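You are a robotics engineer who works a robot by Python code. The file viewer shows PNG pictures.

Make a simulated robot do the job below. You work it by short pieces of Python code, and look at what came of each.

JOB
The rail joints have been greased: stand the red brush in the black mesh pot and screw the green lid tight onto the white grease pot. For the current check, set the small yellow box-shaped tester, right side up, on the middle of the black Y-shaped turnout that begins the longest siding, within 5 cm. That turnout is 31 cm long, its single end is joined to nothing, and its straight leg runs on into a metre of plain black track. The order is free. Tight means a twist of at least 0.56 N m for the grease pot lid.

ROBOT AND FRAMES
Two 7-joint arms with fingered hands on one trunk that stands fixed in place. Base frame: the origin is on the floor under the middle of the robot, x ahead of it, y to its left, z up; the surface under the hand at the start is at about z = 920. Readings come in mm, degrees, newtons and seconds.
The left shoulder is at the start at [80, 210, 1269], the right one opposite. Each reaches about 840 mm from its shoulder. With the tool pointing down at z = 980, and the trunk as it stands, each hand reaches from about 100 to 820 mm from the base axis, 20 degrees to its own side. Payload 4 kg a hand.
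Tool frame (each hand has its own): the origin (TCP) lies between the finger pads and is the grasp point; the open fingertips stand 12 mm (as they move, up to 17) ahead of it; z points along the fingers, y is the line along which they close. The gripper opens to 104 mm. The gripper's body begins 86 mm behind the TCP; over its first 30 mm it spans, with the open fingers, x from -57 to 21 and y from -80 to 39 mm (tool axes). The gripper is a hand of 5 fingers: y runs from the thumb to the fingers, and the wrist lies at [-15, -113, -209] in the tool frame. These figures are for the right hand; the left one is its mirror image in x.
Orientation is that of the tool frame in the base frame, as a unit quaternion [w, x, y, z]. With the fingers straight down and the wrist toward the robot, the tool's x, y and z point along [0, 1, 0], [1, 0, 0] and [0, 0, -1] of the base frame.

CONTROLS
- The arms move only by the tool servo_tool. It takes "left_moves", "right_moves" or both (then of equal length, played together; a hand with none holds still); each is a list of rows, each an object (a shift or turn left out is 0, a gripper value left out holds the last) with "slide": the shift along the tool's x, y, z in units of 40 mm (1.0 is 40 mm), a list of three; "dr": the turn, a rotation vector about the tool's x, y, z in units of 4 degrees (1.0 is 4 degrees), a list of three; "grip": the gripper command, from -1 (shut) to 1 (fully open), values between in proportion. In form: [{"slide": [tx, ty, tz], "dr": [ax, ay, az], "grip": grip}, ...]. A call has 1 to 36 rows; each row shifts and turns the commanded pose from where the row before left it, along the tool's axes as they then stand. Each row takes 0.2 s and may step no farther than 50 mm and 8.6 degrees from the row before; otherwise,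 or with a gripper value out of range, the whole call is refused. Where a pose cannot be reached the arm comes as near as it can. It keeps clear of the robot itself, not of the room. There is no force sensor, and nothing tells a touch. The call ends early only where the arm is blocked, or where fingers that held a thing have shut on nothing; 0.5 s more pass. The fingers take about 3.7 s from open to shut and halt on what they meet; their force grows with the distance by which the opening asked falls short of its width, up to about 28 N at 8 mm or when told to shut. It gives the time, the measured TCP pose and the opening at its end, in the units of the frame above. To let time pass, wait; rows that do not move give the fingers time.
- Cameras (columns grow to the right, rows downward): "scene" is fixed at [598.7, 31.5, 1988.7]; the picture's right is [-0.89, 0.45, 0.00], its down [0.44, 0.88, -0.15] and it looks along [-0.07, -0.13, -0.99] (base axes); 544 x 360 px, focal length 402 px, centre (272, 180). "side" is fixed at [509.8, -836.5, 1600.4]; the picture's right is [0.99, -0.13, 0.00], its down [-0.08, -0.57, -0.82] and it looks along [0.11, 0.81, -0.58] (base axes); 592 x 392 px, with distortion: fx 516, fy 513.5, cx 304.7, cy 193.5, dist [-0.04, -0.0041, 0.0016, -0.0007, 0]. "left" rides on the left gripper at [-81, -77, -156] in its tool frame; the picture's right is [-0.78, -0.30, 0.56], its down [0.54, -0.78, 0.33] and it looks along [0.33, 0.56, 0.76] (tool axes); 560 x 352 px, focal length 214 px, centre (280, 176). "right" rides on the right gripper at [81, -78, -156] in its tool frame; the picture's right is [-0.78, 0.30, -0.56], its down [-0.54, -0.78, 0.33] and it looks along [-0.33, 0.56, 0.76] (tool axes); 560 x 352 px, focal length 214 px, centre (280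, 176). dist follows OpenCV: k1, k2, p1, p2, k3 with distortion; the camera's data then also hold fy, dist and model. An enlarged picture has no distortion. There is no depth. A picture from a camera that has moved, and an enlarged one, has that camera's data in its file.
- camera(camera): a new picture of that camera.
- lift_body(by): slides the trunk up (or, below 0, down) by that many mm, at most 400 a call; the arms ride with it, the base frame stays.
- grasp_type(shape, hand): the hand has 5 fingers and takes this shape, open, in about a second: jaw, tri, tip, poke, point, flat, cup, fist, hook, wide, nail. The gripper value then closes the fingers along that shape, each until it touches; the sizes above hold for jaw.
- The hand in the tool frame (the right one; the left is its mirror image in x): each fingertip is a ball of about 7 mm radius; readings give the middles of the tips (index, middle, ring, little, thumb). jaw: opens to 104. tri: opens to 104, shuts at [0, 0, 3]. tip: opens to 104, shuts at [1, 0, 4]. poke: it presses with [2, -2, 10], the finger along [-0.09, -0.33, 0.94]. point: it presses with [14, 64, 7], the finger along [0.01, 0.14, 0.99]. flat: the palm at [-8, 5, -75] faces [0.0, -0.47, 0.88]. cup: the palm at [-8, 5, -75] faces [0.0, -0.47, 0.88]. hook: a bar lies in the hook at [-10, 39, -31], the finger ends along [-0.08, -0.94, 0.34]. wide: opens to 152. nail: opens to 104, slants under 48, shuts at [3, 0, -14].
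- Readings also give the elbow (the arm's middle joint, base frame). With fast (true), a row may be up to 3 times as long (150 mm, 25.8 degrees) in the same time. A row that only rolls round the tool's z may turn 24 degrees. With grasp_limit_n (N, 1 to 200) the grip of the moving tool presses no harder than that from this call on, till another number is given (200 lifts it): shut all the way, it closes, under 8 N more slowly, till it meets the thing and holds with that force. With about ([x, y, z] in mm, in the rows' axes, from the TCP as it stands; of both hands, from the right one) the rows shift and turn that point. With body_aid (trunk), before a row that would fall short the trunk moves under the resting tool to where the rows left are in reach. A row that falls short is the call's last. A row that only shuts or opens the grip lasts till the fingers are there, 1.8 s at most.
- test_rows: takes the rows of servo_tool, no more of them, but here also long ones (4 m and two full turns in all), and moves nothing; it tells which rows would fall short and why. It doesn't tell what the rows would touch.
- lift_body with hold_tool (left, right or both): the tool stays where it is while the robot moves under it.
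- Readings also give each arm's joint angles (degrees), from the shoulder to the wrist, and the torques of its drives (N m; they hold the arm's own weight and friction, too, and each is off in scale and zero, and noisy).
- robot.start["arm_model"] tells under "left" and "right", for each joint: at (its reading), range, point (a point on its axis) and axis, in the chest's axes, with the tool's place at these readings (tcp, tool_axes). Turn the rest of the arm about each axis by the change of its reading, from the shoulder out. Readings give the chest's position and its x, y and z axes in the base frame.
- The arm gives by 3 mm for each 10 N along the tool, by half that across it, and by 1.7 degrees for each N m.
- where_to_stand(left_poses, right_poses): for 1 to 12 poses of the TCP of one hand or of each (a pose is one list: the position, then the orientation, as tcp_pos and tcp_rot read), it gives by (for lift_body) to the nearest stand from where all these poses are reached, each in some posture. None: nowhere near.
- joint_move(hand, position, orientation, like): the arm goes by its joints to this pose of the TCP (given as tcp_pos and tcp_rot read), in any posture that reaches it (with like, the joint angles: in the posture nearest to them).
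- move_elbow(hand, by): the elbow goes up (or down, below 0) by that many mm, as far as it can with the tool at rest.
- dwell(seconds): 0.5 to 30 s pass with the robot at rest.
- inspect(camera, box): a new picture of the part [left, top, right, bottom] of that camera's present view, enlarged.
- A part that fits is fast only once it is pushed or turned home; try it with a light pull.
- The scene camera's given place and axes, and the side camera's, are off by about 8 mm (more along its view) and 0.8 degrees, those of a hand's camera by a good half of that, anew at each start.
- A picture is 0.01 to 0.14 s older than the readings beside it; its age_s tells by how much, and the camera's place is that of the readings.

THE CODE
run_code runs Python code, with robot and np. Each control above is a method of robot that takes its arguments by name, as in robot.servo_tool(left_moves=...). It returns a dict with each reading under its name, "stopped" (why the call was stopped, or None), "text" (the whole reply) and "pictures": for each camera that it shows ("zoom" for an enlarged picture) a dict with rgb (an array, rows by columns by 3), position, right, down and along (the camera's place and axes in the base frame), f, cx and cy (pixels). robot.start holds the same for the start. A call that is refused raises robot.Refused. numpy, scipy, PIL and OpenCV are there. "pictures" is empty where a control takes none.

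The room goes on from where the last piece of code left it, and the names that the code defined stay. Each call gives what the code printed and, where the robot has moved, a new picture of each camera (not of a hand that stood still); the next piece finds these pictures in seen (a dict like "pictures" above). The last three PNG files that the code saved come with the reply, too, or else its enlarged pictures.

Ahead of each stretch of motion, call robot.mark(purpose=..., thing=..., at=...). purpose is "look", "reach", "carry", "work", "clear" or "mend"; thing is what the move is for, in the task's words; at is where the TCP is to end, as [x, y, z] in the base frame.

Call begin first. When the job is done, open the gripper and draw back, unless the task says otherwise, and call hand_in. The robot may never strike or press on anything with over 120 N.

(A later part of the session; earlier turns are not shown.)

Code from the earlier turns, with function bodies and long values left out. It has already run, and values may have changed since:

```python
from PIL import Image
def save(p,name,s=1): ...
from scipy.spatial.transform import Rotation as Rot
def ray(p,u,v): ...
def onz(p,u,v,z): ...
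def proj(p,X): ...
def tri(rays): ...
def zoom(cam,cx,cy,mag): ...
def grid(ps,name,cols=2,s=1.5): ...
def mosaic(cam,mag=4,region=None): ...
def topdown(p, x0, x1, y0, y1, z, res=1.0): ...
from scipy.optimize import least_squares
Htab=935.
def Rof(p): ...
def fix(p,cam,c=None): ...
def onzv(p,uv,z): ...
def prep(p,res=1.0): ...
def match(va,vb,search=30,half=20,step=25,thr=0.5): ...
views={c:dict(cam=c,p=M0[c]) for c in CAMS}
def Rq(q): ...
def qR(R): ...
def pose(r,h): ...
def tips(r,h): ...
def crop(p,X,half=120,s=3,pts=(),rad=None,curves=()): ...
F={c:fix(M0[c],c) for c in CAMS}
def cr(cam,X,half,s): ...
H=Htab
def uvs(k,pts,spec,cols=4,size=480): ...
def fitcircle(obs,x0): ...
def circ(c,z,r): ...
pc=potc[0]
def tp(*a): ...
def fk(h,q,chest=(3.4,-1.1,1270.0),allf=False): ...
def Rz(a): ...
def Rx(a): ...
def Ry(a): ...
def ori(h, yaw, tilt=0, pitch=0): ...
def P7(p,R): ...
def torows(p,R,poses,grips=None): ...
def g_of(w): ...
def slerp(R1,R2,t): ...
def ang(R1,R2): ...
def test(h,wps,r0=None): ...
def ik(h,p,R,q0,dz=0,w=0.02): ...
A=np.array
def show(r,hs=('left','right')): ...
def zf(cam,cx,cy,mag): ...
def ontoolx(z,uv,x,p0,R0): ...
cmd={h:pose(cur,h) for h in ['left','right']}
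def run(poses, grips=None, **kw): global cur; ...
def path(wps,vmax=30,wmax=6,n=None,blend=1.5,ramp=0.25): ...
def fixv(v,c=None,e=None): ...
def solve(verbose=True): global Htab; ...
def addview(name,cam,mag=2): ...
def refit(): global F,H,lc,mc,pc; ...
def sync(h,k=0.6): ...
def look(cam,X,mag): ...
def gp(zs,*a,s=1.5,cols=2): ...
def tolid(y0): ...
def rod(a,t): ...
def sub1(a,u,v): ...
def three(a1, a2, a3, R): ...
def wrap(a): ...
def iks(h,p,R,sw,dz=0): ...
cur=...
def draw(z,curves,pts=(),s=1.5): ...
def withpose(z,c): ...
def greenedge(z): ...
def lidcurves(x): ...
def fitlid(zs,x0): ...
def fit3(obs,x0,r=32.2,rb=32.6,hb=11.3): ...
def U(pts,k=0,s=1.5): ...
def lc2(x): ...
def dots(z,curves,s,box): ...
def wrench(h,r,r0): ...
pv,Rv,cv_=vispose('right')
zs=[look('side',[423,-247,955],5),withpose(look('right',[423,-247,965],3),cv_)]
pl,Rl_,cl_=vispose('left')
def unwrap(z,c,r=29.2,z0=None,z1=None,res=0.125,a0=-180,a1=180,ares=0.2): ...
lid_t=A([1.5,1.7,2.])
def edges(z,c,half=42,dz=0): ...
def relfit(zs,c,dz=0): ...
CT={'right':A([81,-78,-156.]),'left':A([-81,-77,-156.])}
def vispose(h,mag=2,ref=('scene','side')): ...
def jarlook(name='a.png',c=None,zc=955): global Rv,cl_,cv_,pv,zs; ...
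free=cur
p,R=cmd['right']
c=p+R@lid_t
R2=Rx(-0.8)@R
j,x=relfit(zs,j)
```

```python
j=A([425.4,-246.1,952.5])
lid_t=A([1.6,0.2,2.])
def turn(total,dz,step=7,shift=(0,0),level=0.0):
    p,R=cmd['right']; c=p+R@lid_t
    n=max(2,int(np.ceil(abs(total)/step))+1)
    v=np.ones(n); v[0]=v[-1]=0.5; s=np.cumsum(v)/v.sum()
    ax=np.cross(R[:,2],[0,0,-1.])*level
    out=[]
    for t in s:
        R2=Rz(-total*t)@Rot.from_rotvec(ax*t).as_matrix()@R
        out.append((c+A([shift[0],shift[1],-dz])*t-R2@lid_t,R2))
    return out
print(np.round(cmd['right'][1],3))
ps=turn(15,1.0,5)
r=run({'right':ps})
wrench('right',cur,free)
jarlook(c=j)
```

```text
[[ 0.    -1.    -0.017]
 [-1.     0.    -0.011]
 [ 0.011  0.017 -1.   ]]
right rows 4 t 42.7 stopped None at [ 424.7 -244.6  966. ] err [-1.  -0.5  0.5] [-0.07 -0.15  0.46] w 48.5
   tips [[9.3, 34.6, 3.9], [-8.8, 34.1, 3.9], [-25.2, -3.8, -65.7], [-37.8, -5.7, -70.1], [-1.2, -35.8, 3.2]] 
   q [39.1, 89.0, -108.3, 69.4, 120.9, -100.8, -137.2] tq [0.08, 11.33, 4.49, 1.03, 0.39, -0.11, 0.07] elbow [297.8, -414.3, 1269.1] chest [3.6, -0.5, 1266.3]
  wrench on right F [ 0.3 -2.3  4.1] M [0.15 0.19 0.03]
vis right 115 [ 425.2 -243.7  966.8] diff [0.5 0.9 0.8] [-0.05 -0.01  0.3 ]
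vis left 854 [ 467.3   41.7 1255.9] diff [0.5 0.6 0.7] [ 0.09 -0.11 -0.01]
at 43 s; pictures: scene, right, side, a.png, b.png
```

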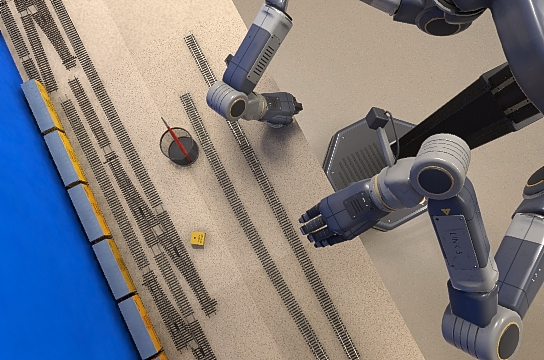

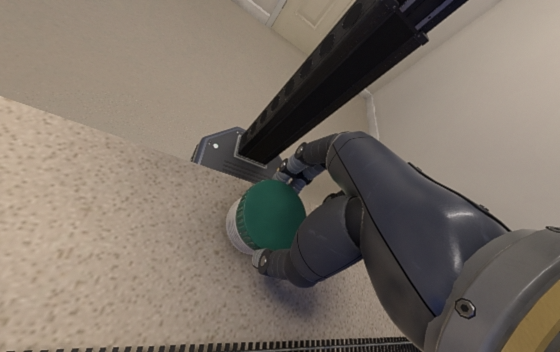

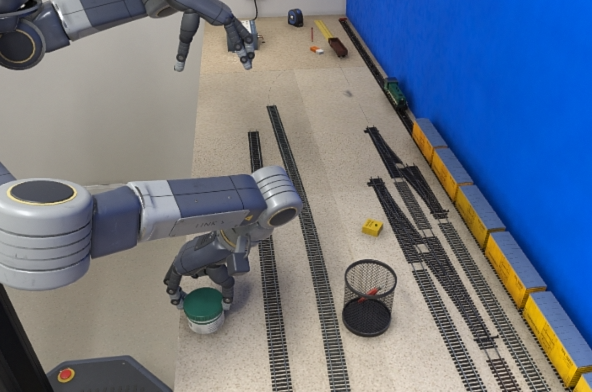

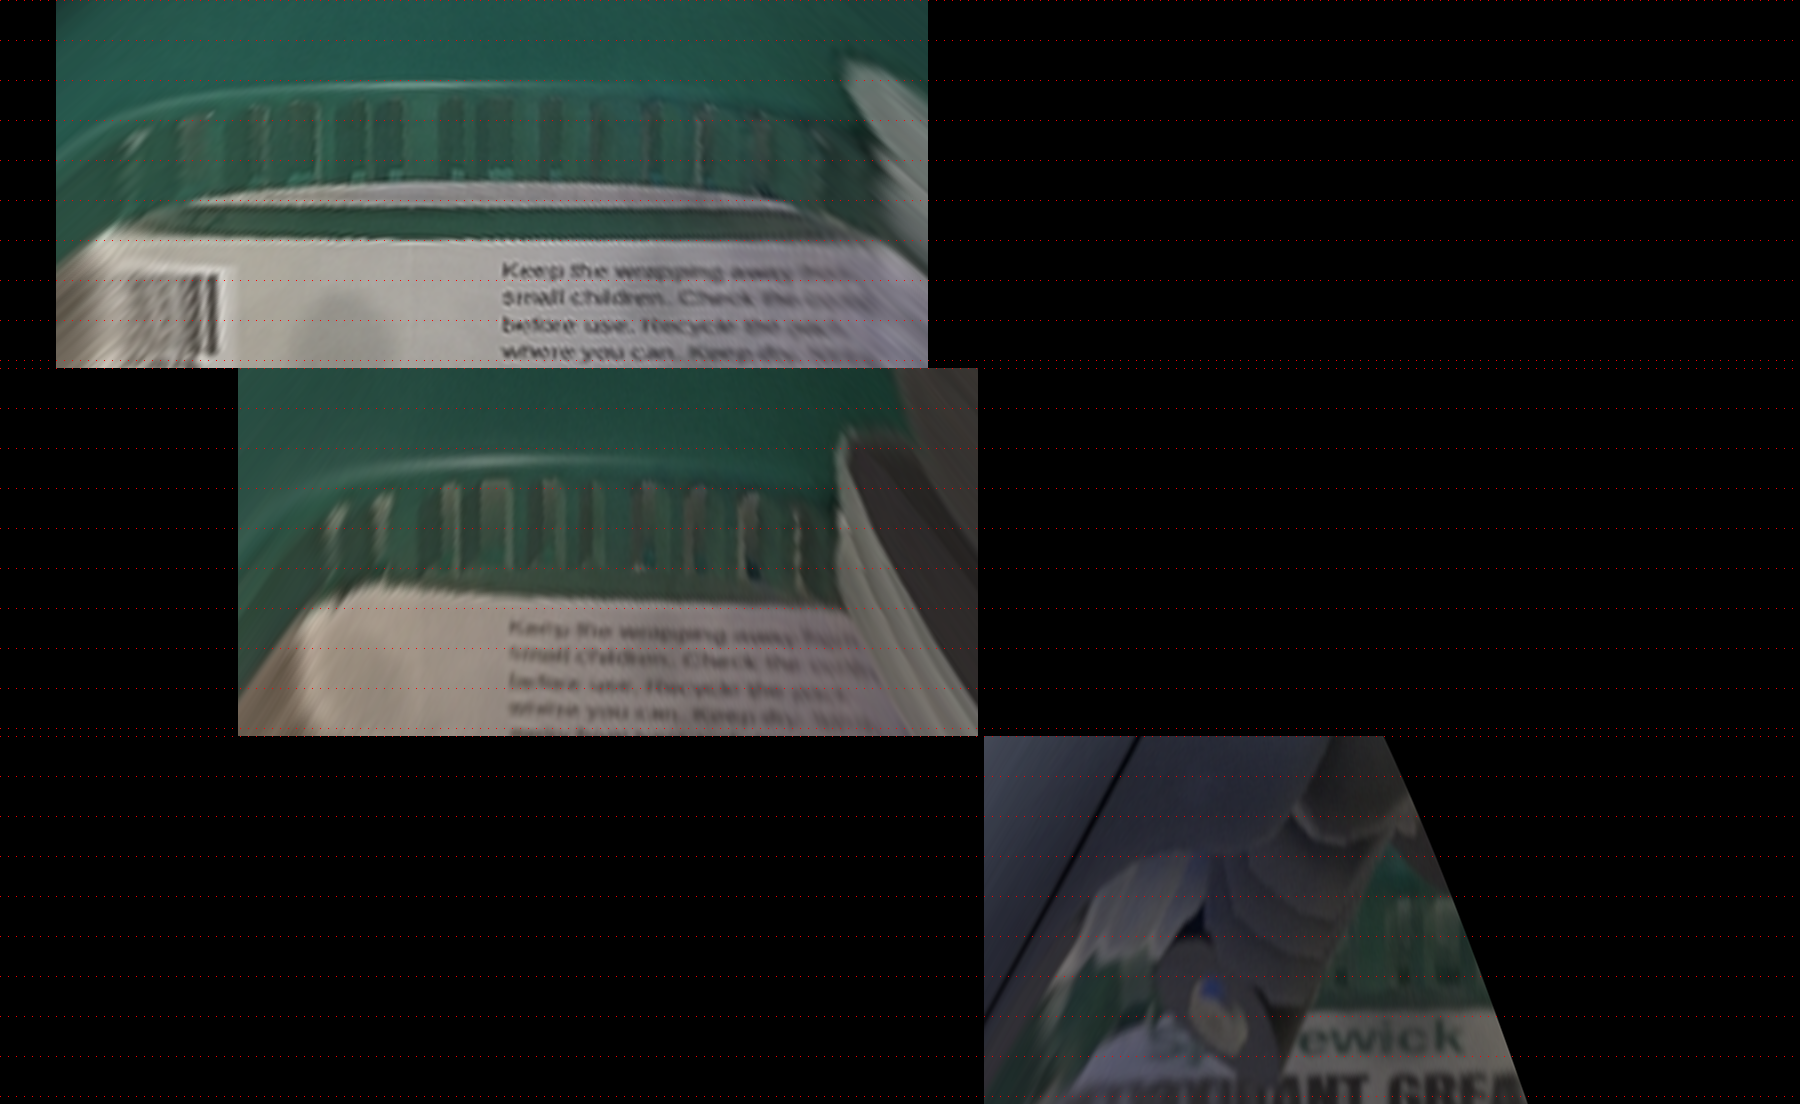

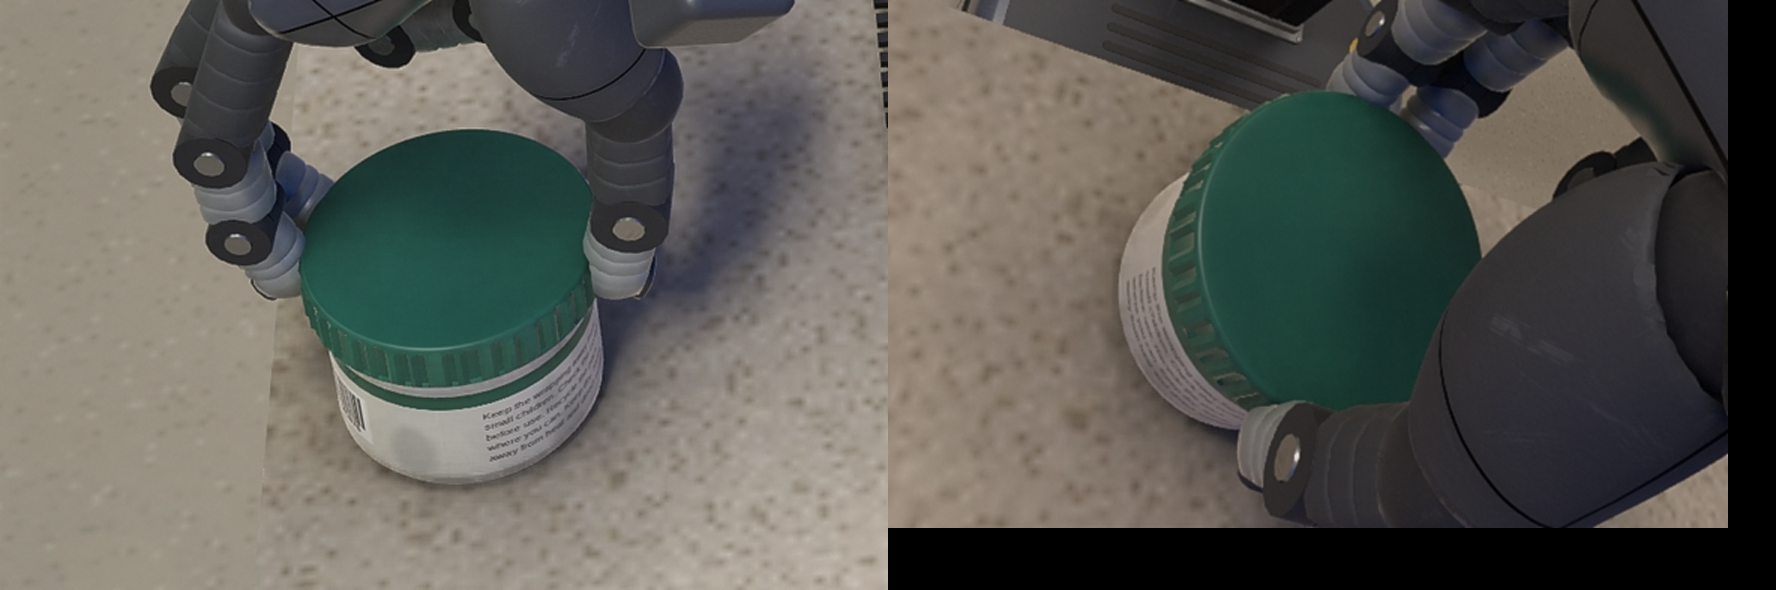

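```python
p,R=cmd['right']; keep=cmd['right']
pre=[(p+[0,0,-1.7],R),(p+[0,0,-3.2],R)]
cmd['right']=pre[-1]; ps=pre+turn(14,0.2,5); cmd['right']=keep
r=run({'right':ps})
wrench('right',cur,free)
jarlook(c=j)
```

```text
right rows 6 t 44.4 stopped None at [ 425.8 -243.   967. ] err [-0.2  1.3  4.9] [0.   0.11 0.08] w 49.1
   tips [[8.3, 34.2, 3.7], [-8.8, 34.1, 3.9], [-25.2, -3.8, -65.7], [-37.8, -5.7, -70.1], [0.3, -36.2, 3.4]] 
   q [43.4, 87.4, -106.2, 69.8, 123.4, -97.2, -127.1] tq [0.29, 9.73, 2.16, 0.55, -0.26, 0.43, 0.04] elbow [282.9, -429.0, 1258.6] chest [3.3, 0.0, 1266.4]
  wrench on right F [ 0.1 -1.7 11.5] M [0.05 0.12 0.14]
vis right 79 [ 426.1 -243.2  966.2] diff [ 0.3 -0.2 -0.8] [ 0.01 -0.08  0.03]
vis left 909 [ 466.9   42.4 1255.4] diff [0.4 1.9 1.7] [ 0.07 -0.07  0.04]
at 44 s; pictures: scene, right, side, a.png, b.png
```

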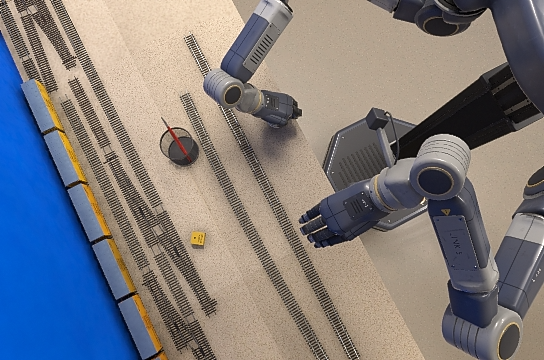

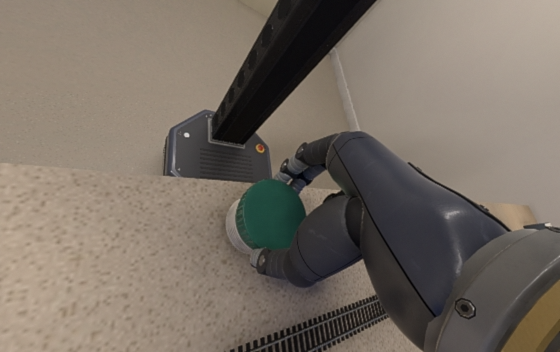

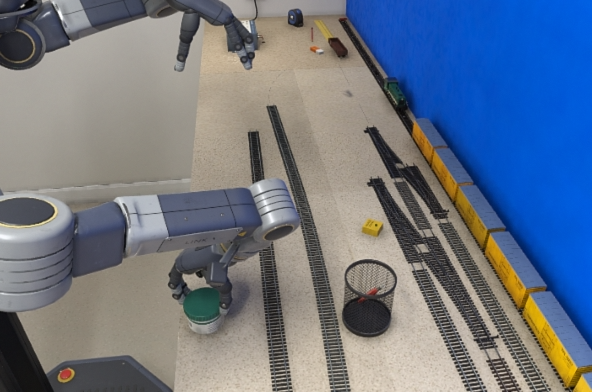

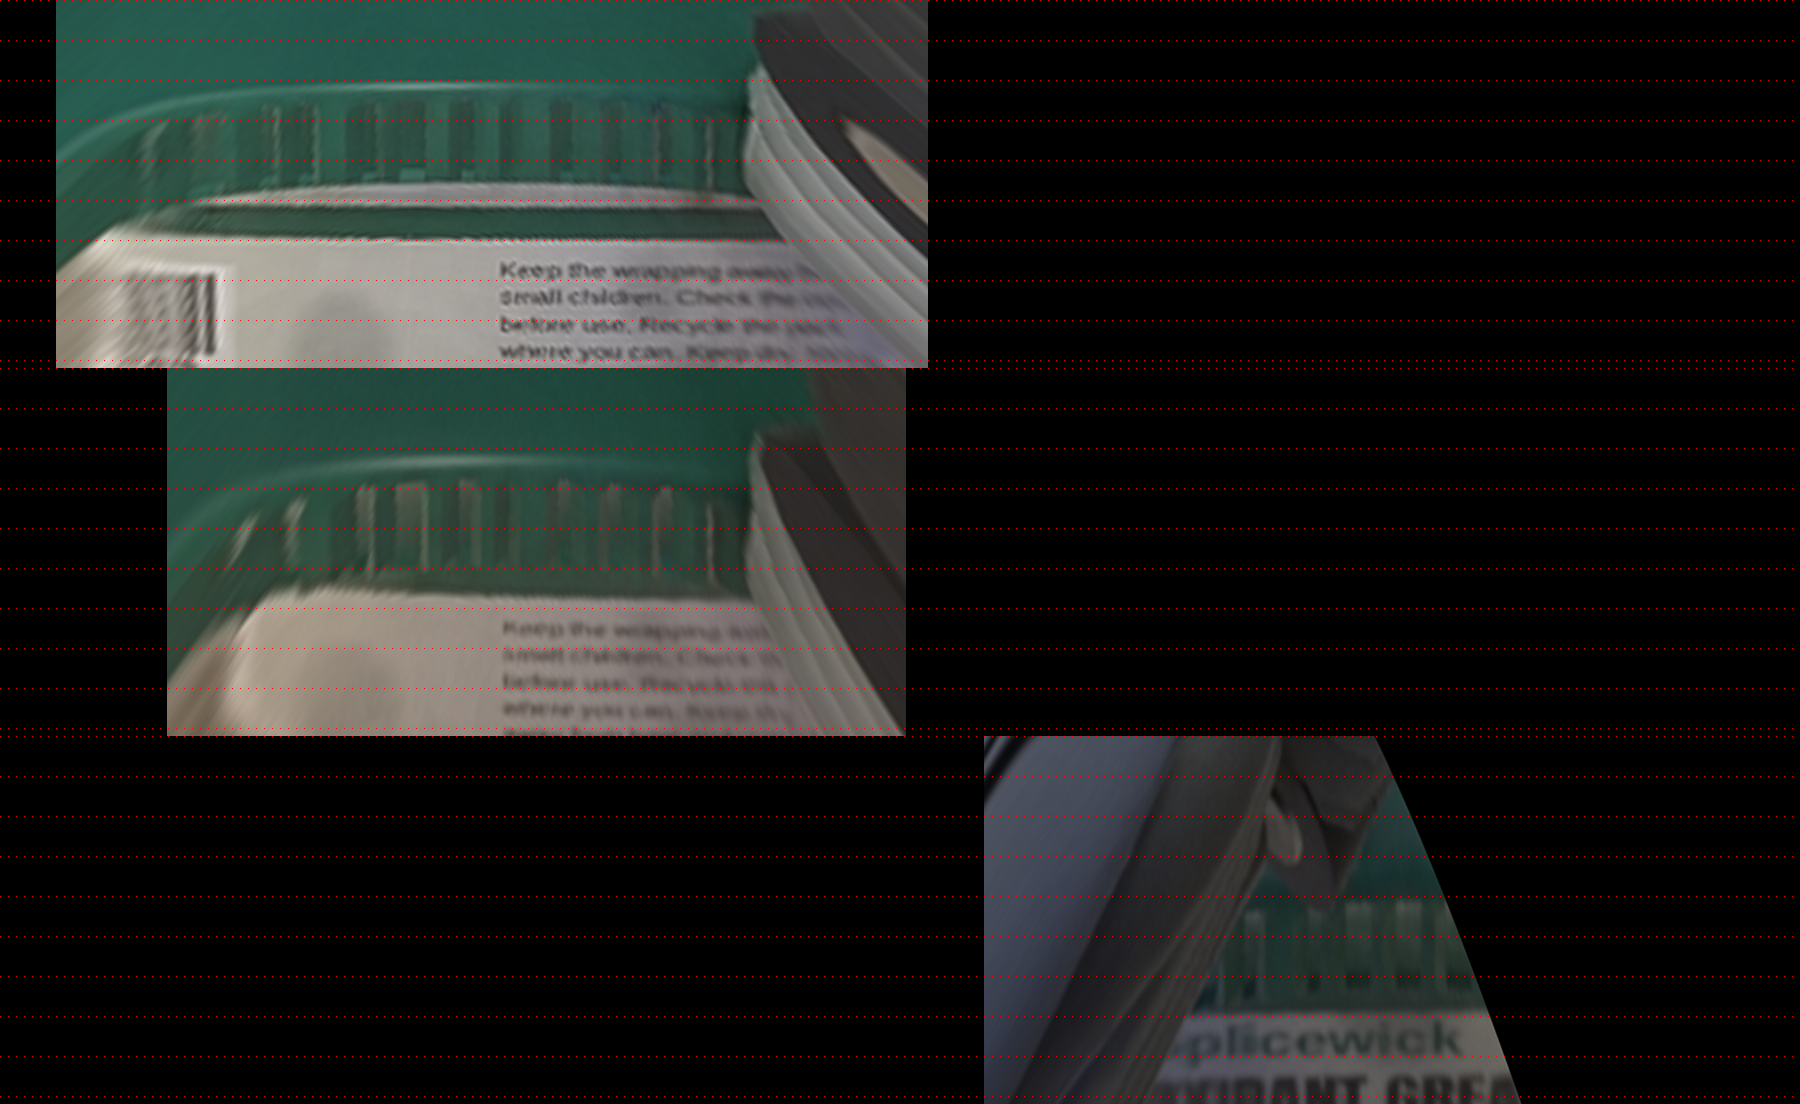

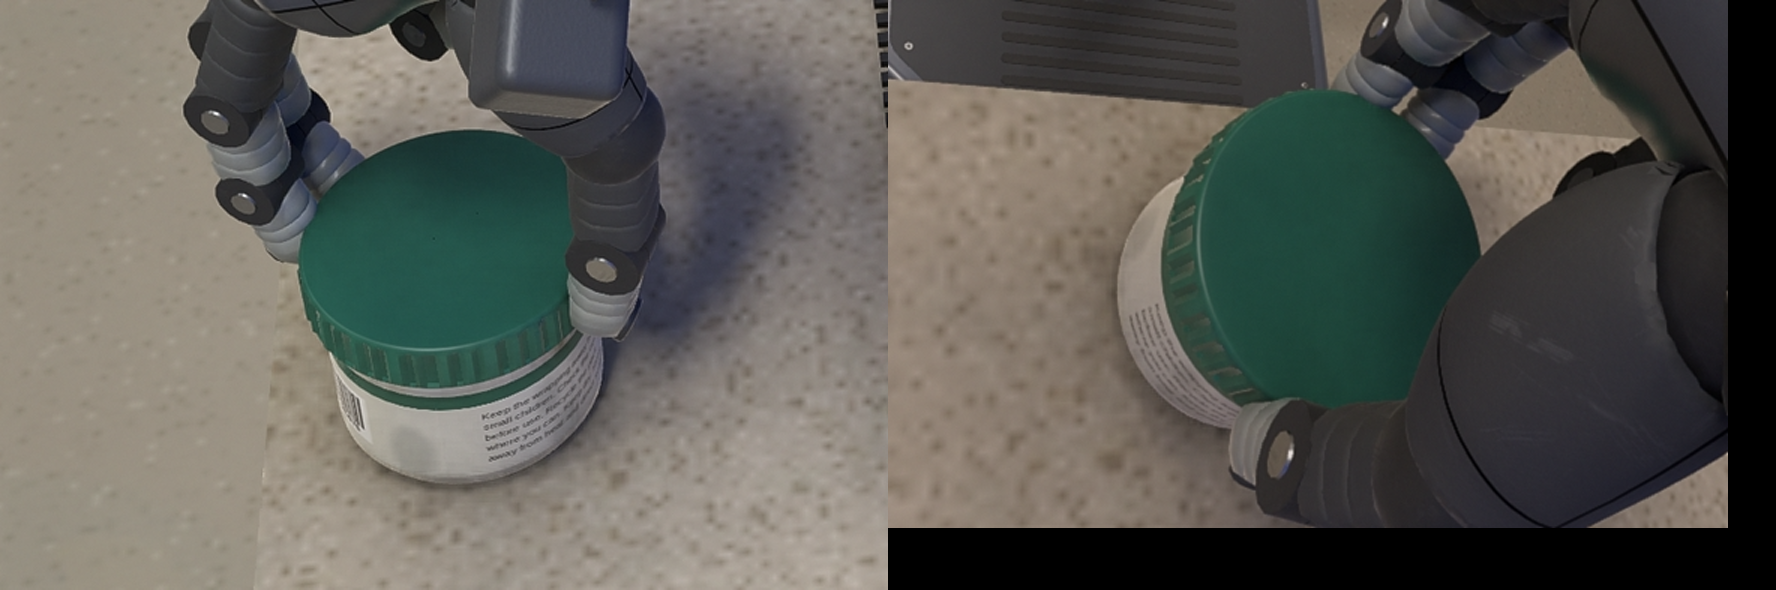

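```python
lid_t=A([1.7,0,2.])
ps=turn(140,1.4,7.5)
tt=test('right',ps);print(tt)
if tt.startswith('every'):
    r=run({'right':ps})
    jarlook(c=j)
```

```text
every row is in reach
right rows 20 t 49.2 stopped None at [ 426.4 -247.2  964. ] err [0.9 0.3 3.3] [-0.36 -0.59  0.27] w 49.1
   tips [[8.3, 34.2, 3.7], [-8.8, 34.1, 3.9], [-25.2, -3.8, -65.7], [-37.8, -5.7, -70.1], [-1.6, -36.1, 2.6]] 
   q [84.5, 65.0, -102.1, 120.7, 43.6, -59.1, 31.7] tq [-0.3, 6.83, 1.31, 1.11, -0.13, -0.56, 0.06] elbow [88.7, -483.6, 1144.9] chest [1.4, -0.4, 1269.4]
vis right 275 [ 426.2 -247.   964.2] diff [-0.2  0.2  0.2] [0.05 0.14 0.18]
vis left 917 [ 466.5   42.4 1256. ] diff [-0.5  1.8  0.4] [ 0.04 -0.09  0.14]
at 49 s; pictures: scene, right, side, a.png, b.png
```

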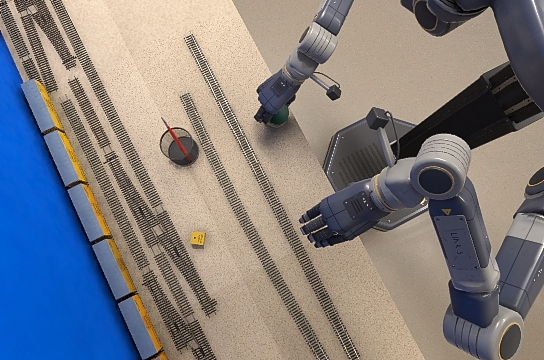

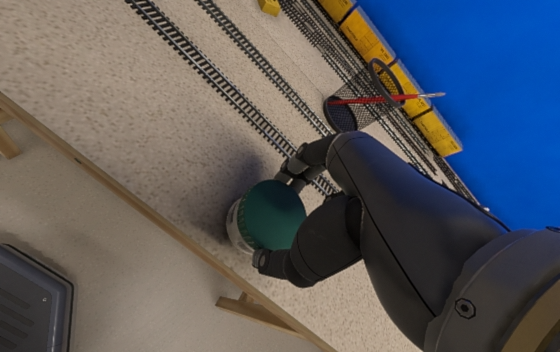

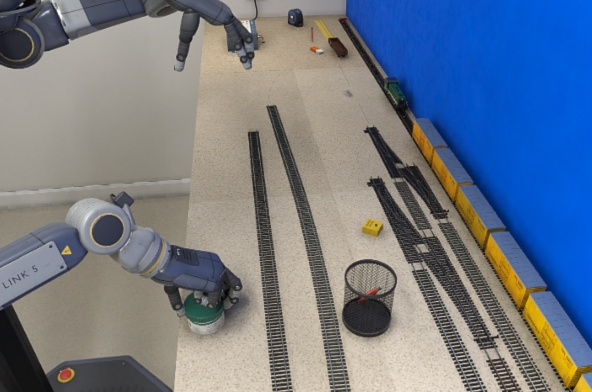

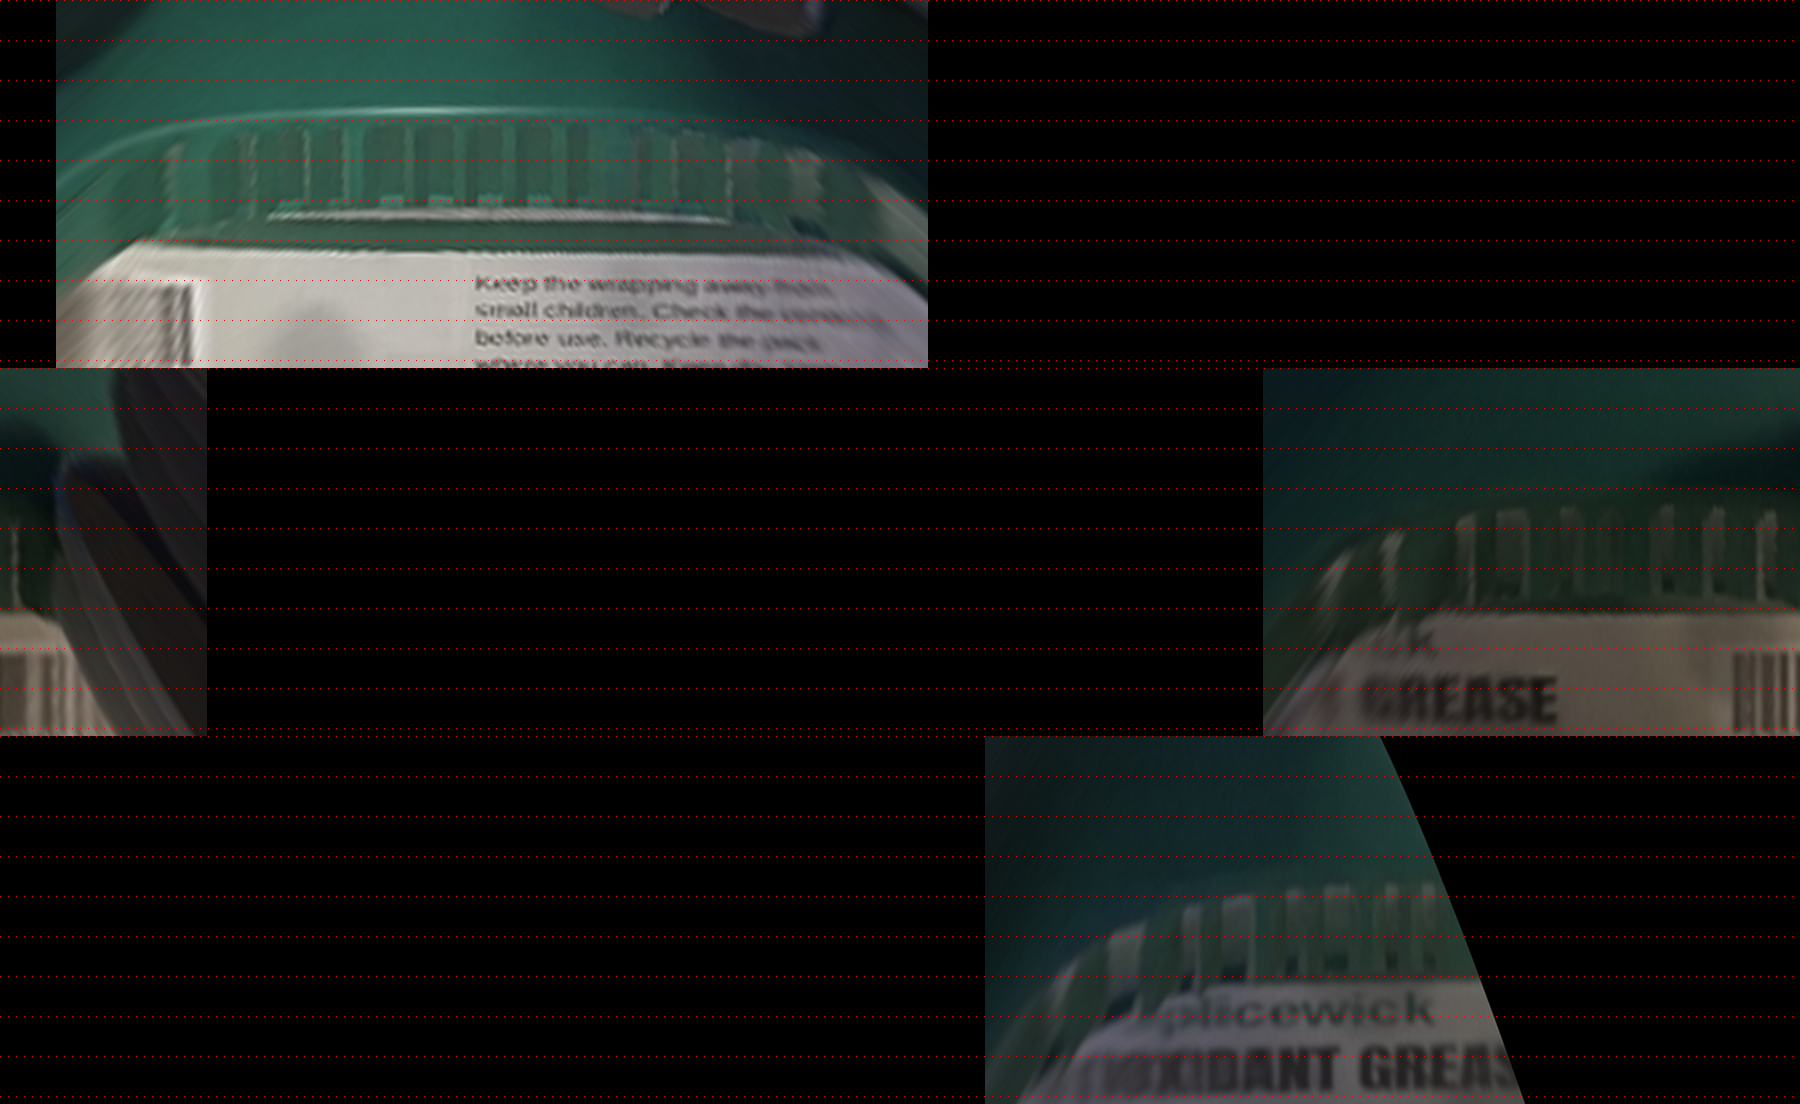

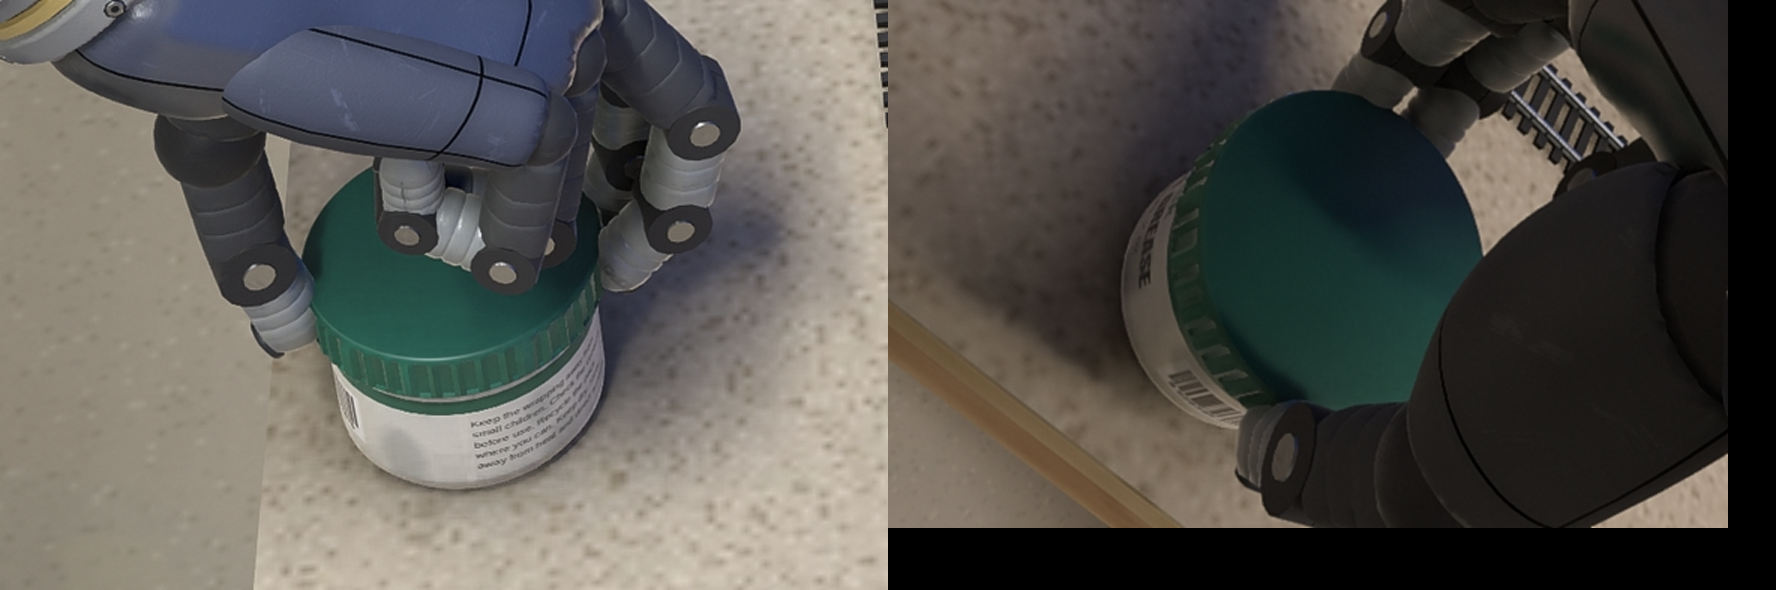

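```python
ps=turn(85,1.6,7.5)
tt=test('right',ps);print(tt)
if tt.startswith('every'):
    r=run({'right':ps})
    jarlook(c=j)
```

```text
every row is in reach
right rows 13 t 52.3 stopped None at [ 422.8 -246.   962.4] err [-0.7  0.3  3.3] [ 0.06 -0.71  0.68] w 49.4
   tips [[8.7, 34.1, 4.2], [-9.2, 33.5, 2.7], [-25.2, -3.8, -65.7], [-37.8, -5.7, -70.1], [-1.6, -36.1, 2.6]] 
   q [44.1, 71.5, -99.7, 109.4, 42.6, -115.5, 135.6] tq [0.62, 6.83, 1.95, 1.13, 0.1, 0.18, 0.14] elbow [274.5, -419.3, 1178.6] chest [1.5, -0.2, 1269.4]
vis right 323 [ 424.  -246.1  963.6] diff [ 1.2 -0.1  1.2] [ 0.08 -0.01  0.05]
vis left 881 [ 466.5   42.3 1256. ] diff [-0.3  1.6  0.4] [ 0.05 -0.08  0.14]
at 52 s; pictures: scene, right, side, a.png, b.png
```

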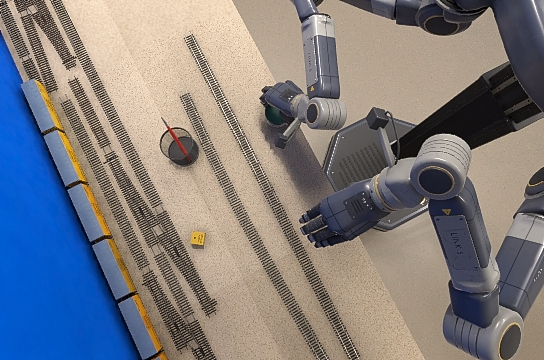

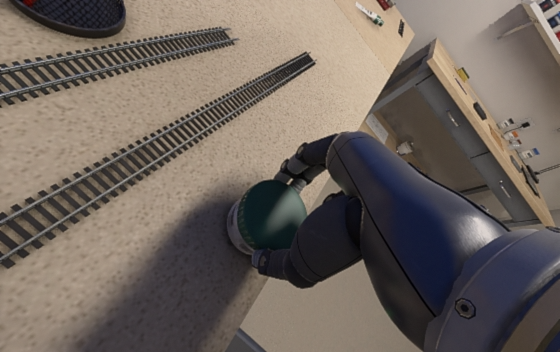

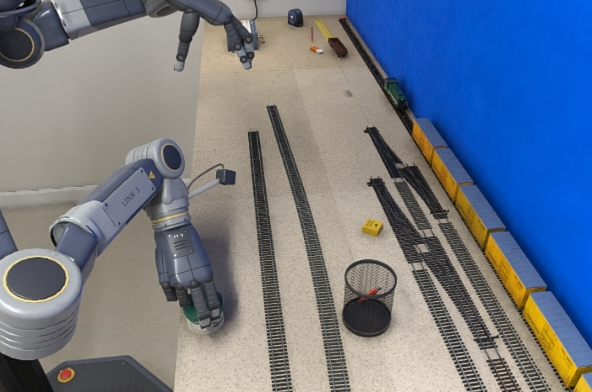

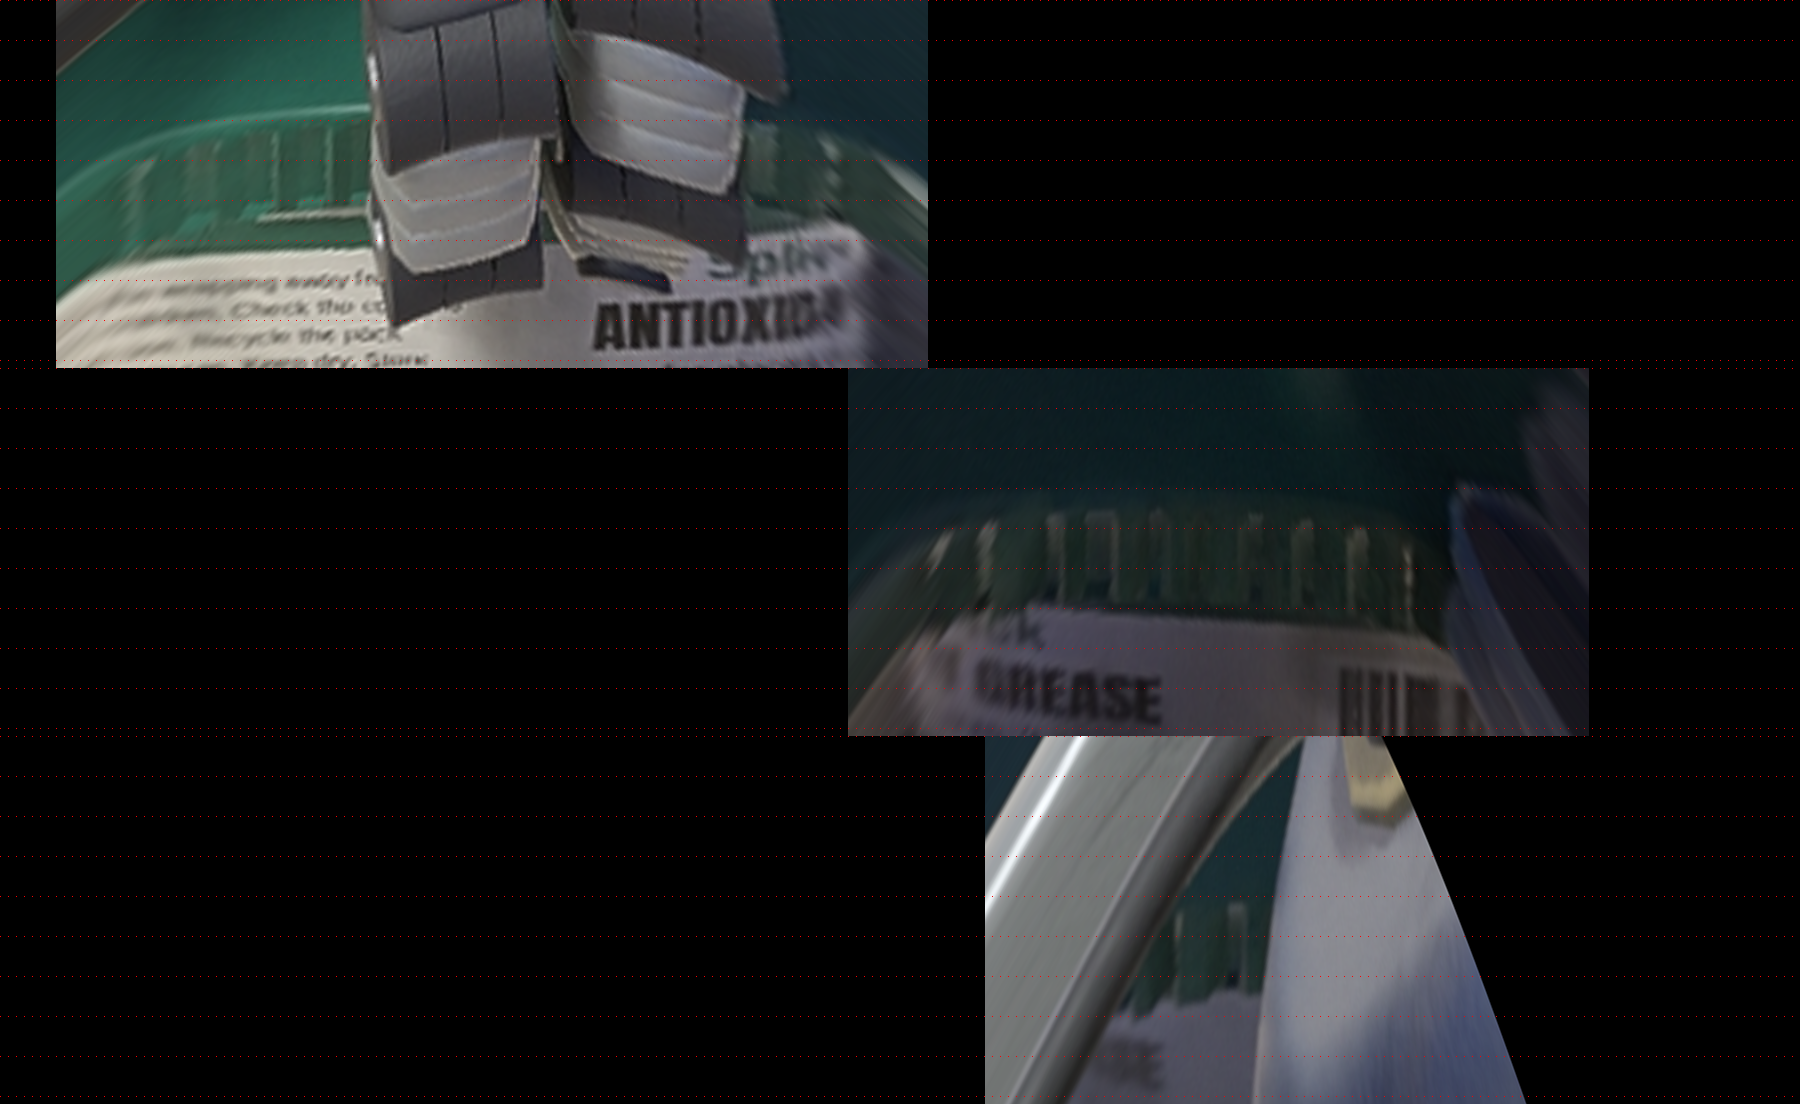

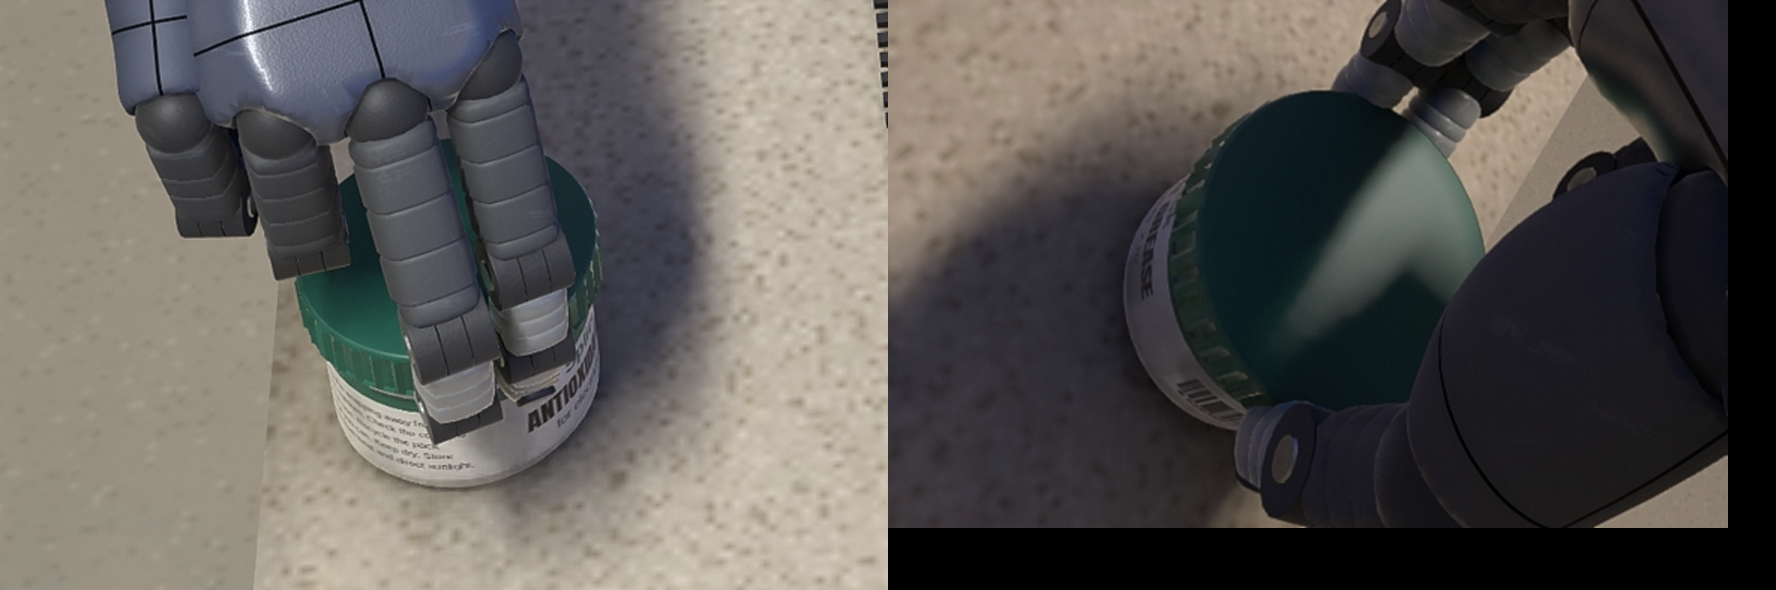

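```python
robot.mark(purpose='work',thing='green lid',at=[424,-246,971])
p,R=cmd['right']
r=run({'right':[(p+[0,0,z],R) for z in (2.5,5,8,11)]})
pv,Rv,cv_=vispose('right')
zs=[look('side',[423,-247,955],5),withpose(zf('right',268,218,3),cv_)]
grid([draw(z,[circ([424.3,-246],H+2,pc[3])]) for z in zs],'b.png',2,1)
```

```text
right rows 4 t 53.4 stopped None at [ 424.7 -245.4  968.3] err [ 1.2  0.9 -1.8] [-0.08 -0.5   0.21] w 49.4
   tips [[8.6, 35.2, 4.3], [-8.8, 33.2, 2.9], [-25.2, -3.8, -65.7], [-37.8, -5.7, -70.1], [2.8, -35.9, 2.6]] 
   q [42.5, 78.6, -103.0, 109.7, 50.4, -111.7, 140.7] tq [-0.13, 10.77, 4.46, 1.56, -0.5, -0.63, 0.08] elbow [284.8, -426.6, 1213.3] chest [3.9, -1.3, 1267.8]
vis right 318 [ 423.9 -245.8  968.4] diff [-0.8 -0.4  0.1] [0.2  0.04 0.03]
at 53 s; pictures: scene, right, side, b.png
```

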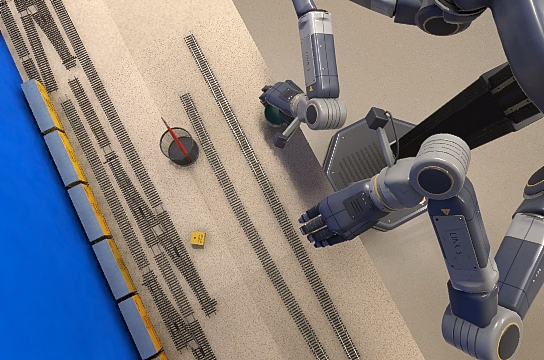

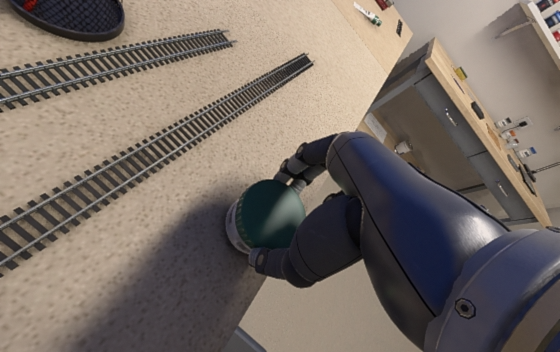

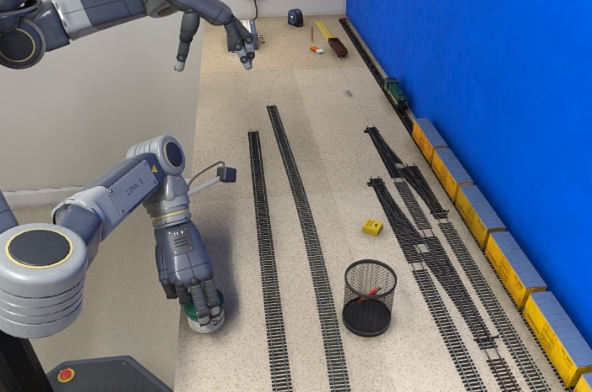

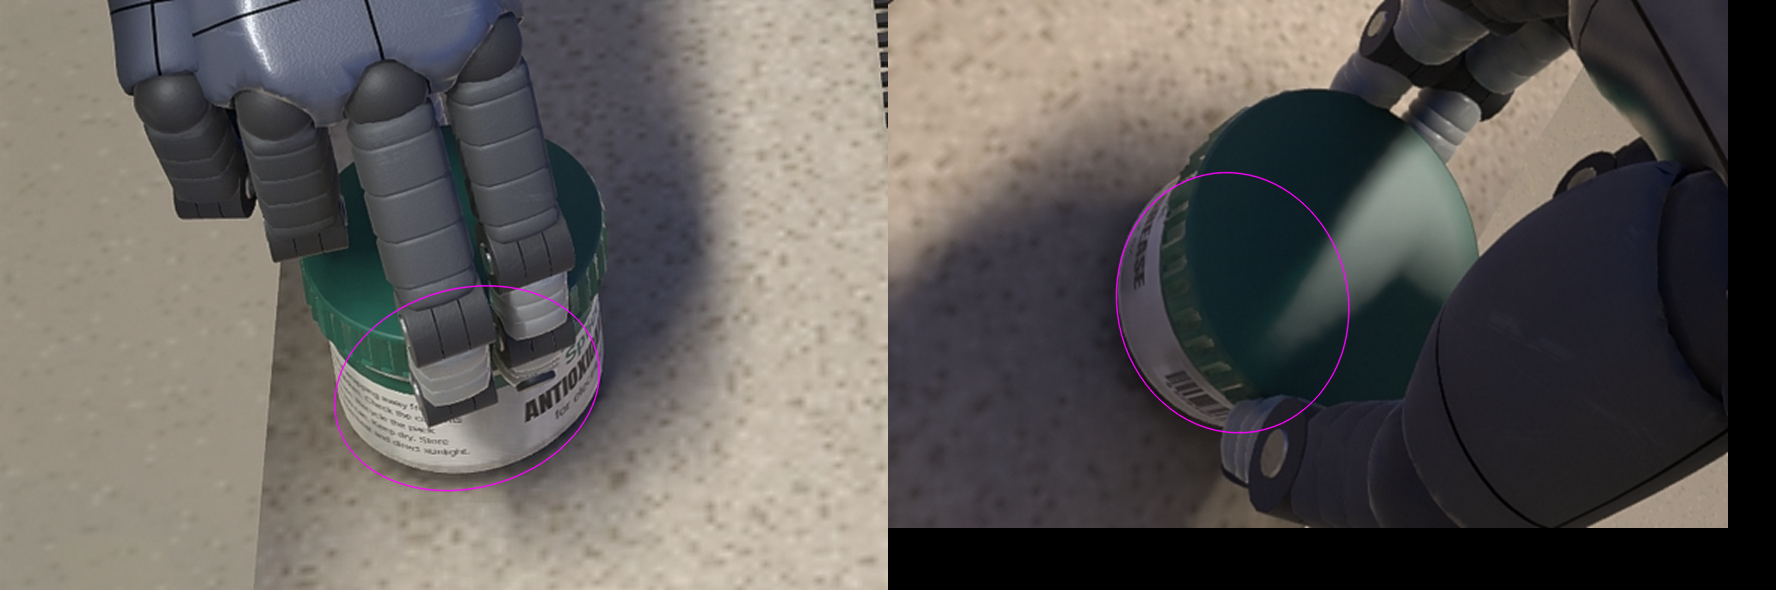

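```python
pl,Rl_=pose(cur,'left'); cmd['left']=(pl,Rl_)
sync('right',0.5);p,R=cmd['right']
Rr=Rz(124)@R; cr_=A([432,-246,1027.])
psr=path([(p,R),(p+[3,0,25],Rz(25)@R),(cr_-Rr@lid_t,Rr)],vmax=10,wmax=6.5,blend=2,ramp=0.2)
Rh=ori('left',5,95); ph=A([432,-246,1002.])-4*Rh[:,2]
stand=ph-75*Rh[:,2]*[1,1,0]
psl=path([cmd['left'],(A([440,0,1080.]),ori('left',3,70)),(stand+[-5,60,5],Rh),(stand,Rh)],vmax=28,wmax=6,blend=4,n=28)
print(len(psr),len(psl))
psr=psr+[psr[-1]]*(len(psl)-len(psr))
def test2(pl,pr):
    return robot.test_rows(left_moves=torows(*cmd['left'],pl),right_moves=torows(*cmd['right'],pr))['text']
print(test2(psl+[(ph,Rh)],psr+[psr[-1]]))
KP=A([[6,59,3,8],[-11,59,4,8],[-43,57,-19,8],[0,-60,2,8],[10,30,-75,18],[-45,20,-80,15],[-15,-20,-100,40],[-15,-60,-140,40],[-15,-113,-209,55],[81,-78,-156,28]],float)
def spheres(h,p,R):
    k=KP.copy()
    if h=='left': k[:,0]*=-1
    return p+k[:,:3]@R.T,k[:,3]
for (a,b),(c_,d_) in list(zip(psl,psr))[::2]:
    L,rl=spheres('left',a,b);Q,rq=spheres('right',c_,d_)
    print(np.round(a),np.round(c_),round((np.linalg.norm(L[:,None]-Q[None],axis=2)-rl[:,None]-rq[None]).min()),'low',round((L[:,2]-rl)[L[:,0]+rl>380].min()-H))
for sw in [20,40,60,80]:
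    print(sw,[(np.round(x[0]).astype(int).tolist(),np.round(x[2]).tolist()) for x in iks('left',ph,Rh,sw) if x[0][5]<0])
```

```text
24 28
every row is in reach
left fingertips at the last pose, as now bent (base frame): [[488.0, -240.0, 1008.0], [489.0, -242.0, 992.0], [490.0, -240.0, 974.0], [485.0, -223.0, 958.0], [371.0, -249.0, 1002.0]]
right fingertips at the last pose, as now bent (base frame): [[449.0, -215.0, 1025.0], [461.0, -228.0, 1026.0], [450.0, -269.0, 1094.0], [457.0, -277.0, 1098.0], [408.0, -274.0, 1025.0]]
[ 467.   40. 1255.] [ 424. -246.  970.] 135 low 321
[ 466.   38. 1247.] [ 425. -246.  975.] 135 low 313
[ 464.   35. 1232.] [ 426. -246.  986.] 140 low 297
[ 460.   30. 1210.] [ 427. -246.  995.] 137 low 273
[ 456.   24. 1184.] [ 428. -246. 1000.] 124 low 246
[ 452.   18. 1158.] [ 429. -246. 1005.] 126 low 216
[ 448.   12. 1132.] [ 430. -246. 1009.] 139 low 182
[ 444.    1. 1105.] [ 431. -247. 1014.] 157 low 148
[ 438.  -16. 1078.] [ 431. -247. 1019.] 175 low 114
[ 432.  -46. 1049.] [ 432. -247. 1023.] 151 low 80
[ 425.  -87. 1023.] [ 433. -247. 1027.] 101 low 42
[ 422. -125. 1007.] [ 433. -247. 1029.] 63 low 19
[ 424. -152. 1003.] [ 433. -247. 1029.] 38 low 14
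[ 425. -166. 1002.] [ 433. -247. 1029.] 27 low 13
20 [([-5, 17, -59, 75, -112, -17, -140], [160.0, 220.0, 980.0])]
40 [([5, 29, -84, 75, -90, -29, -146], [220.0, 242.0, 1006.0])]
60 [([4, 41, -99, 75, -76, -41, -144], [277.0, 244.0, 1045.0])]
80 [([0, 52, -112, 75, -64, -52, -138], [323.0, 227.0, 1093.0])]
at 53 s; pictures: scene, side
```

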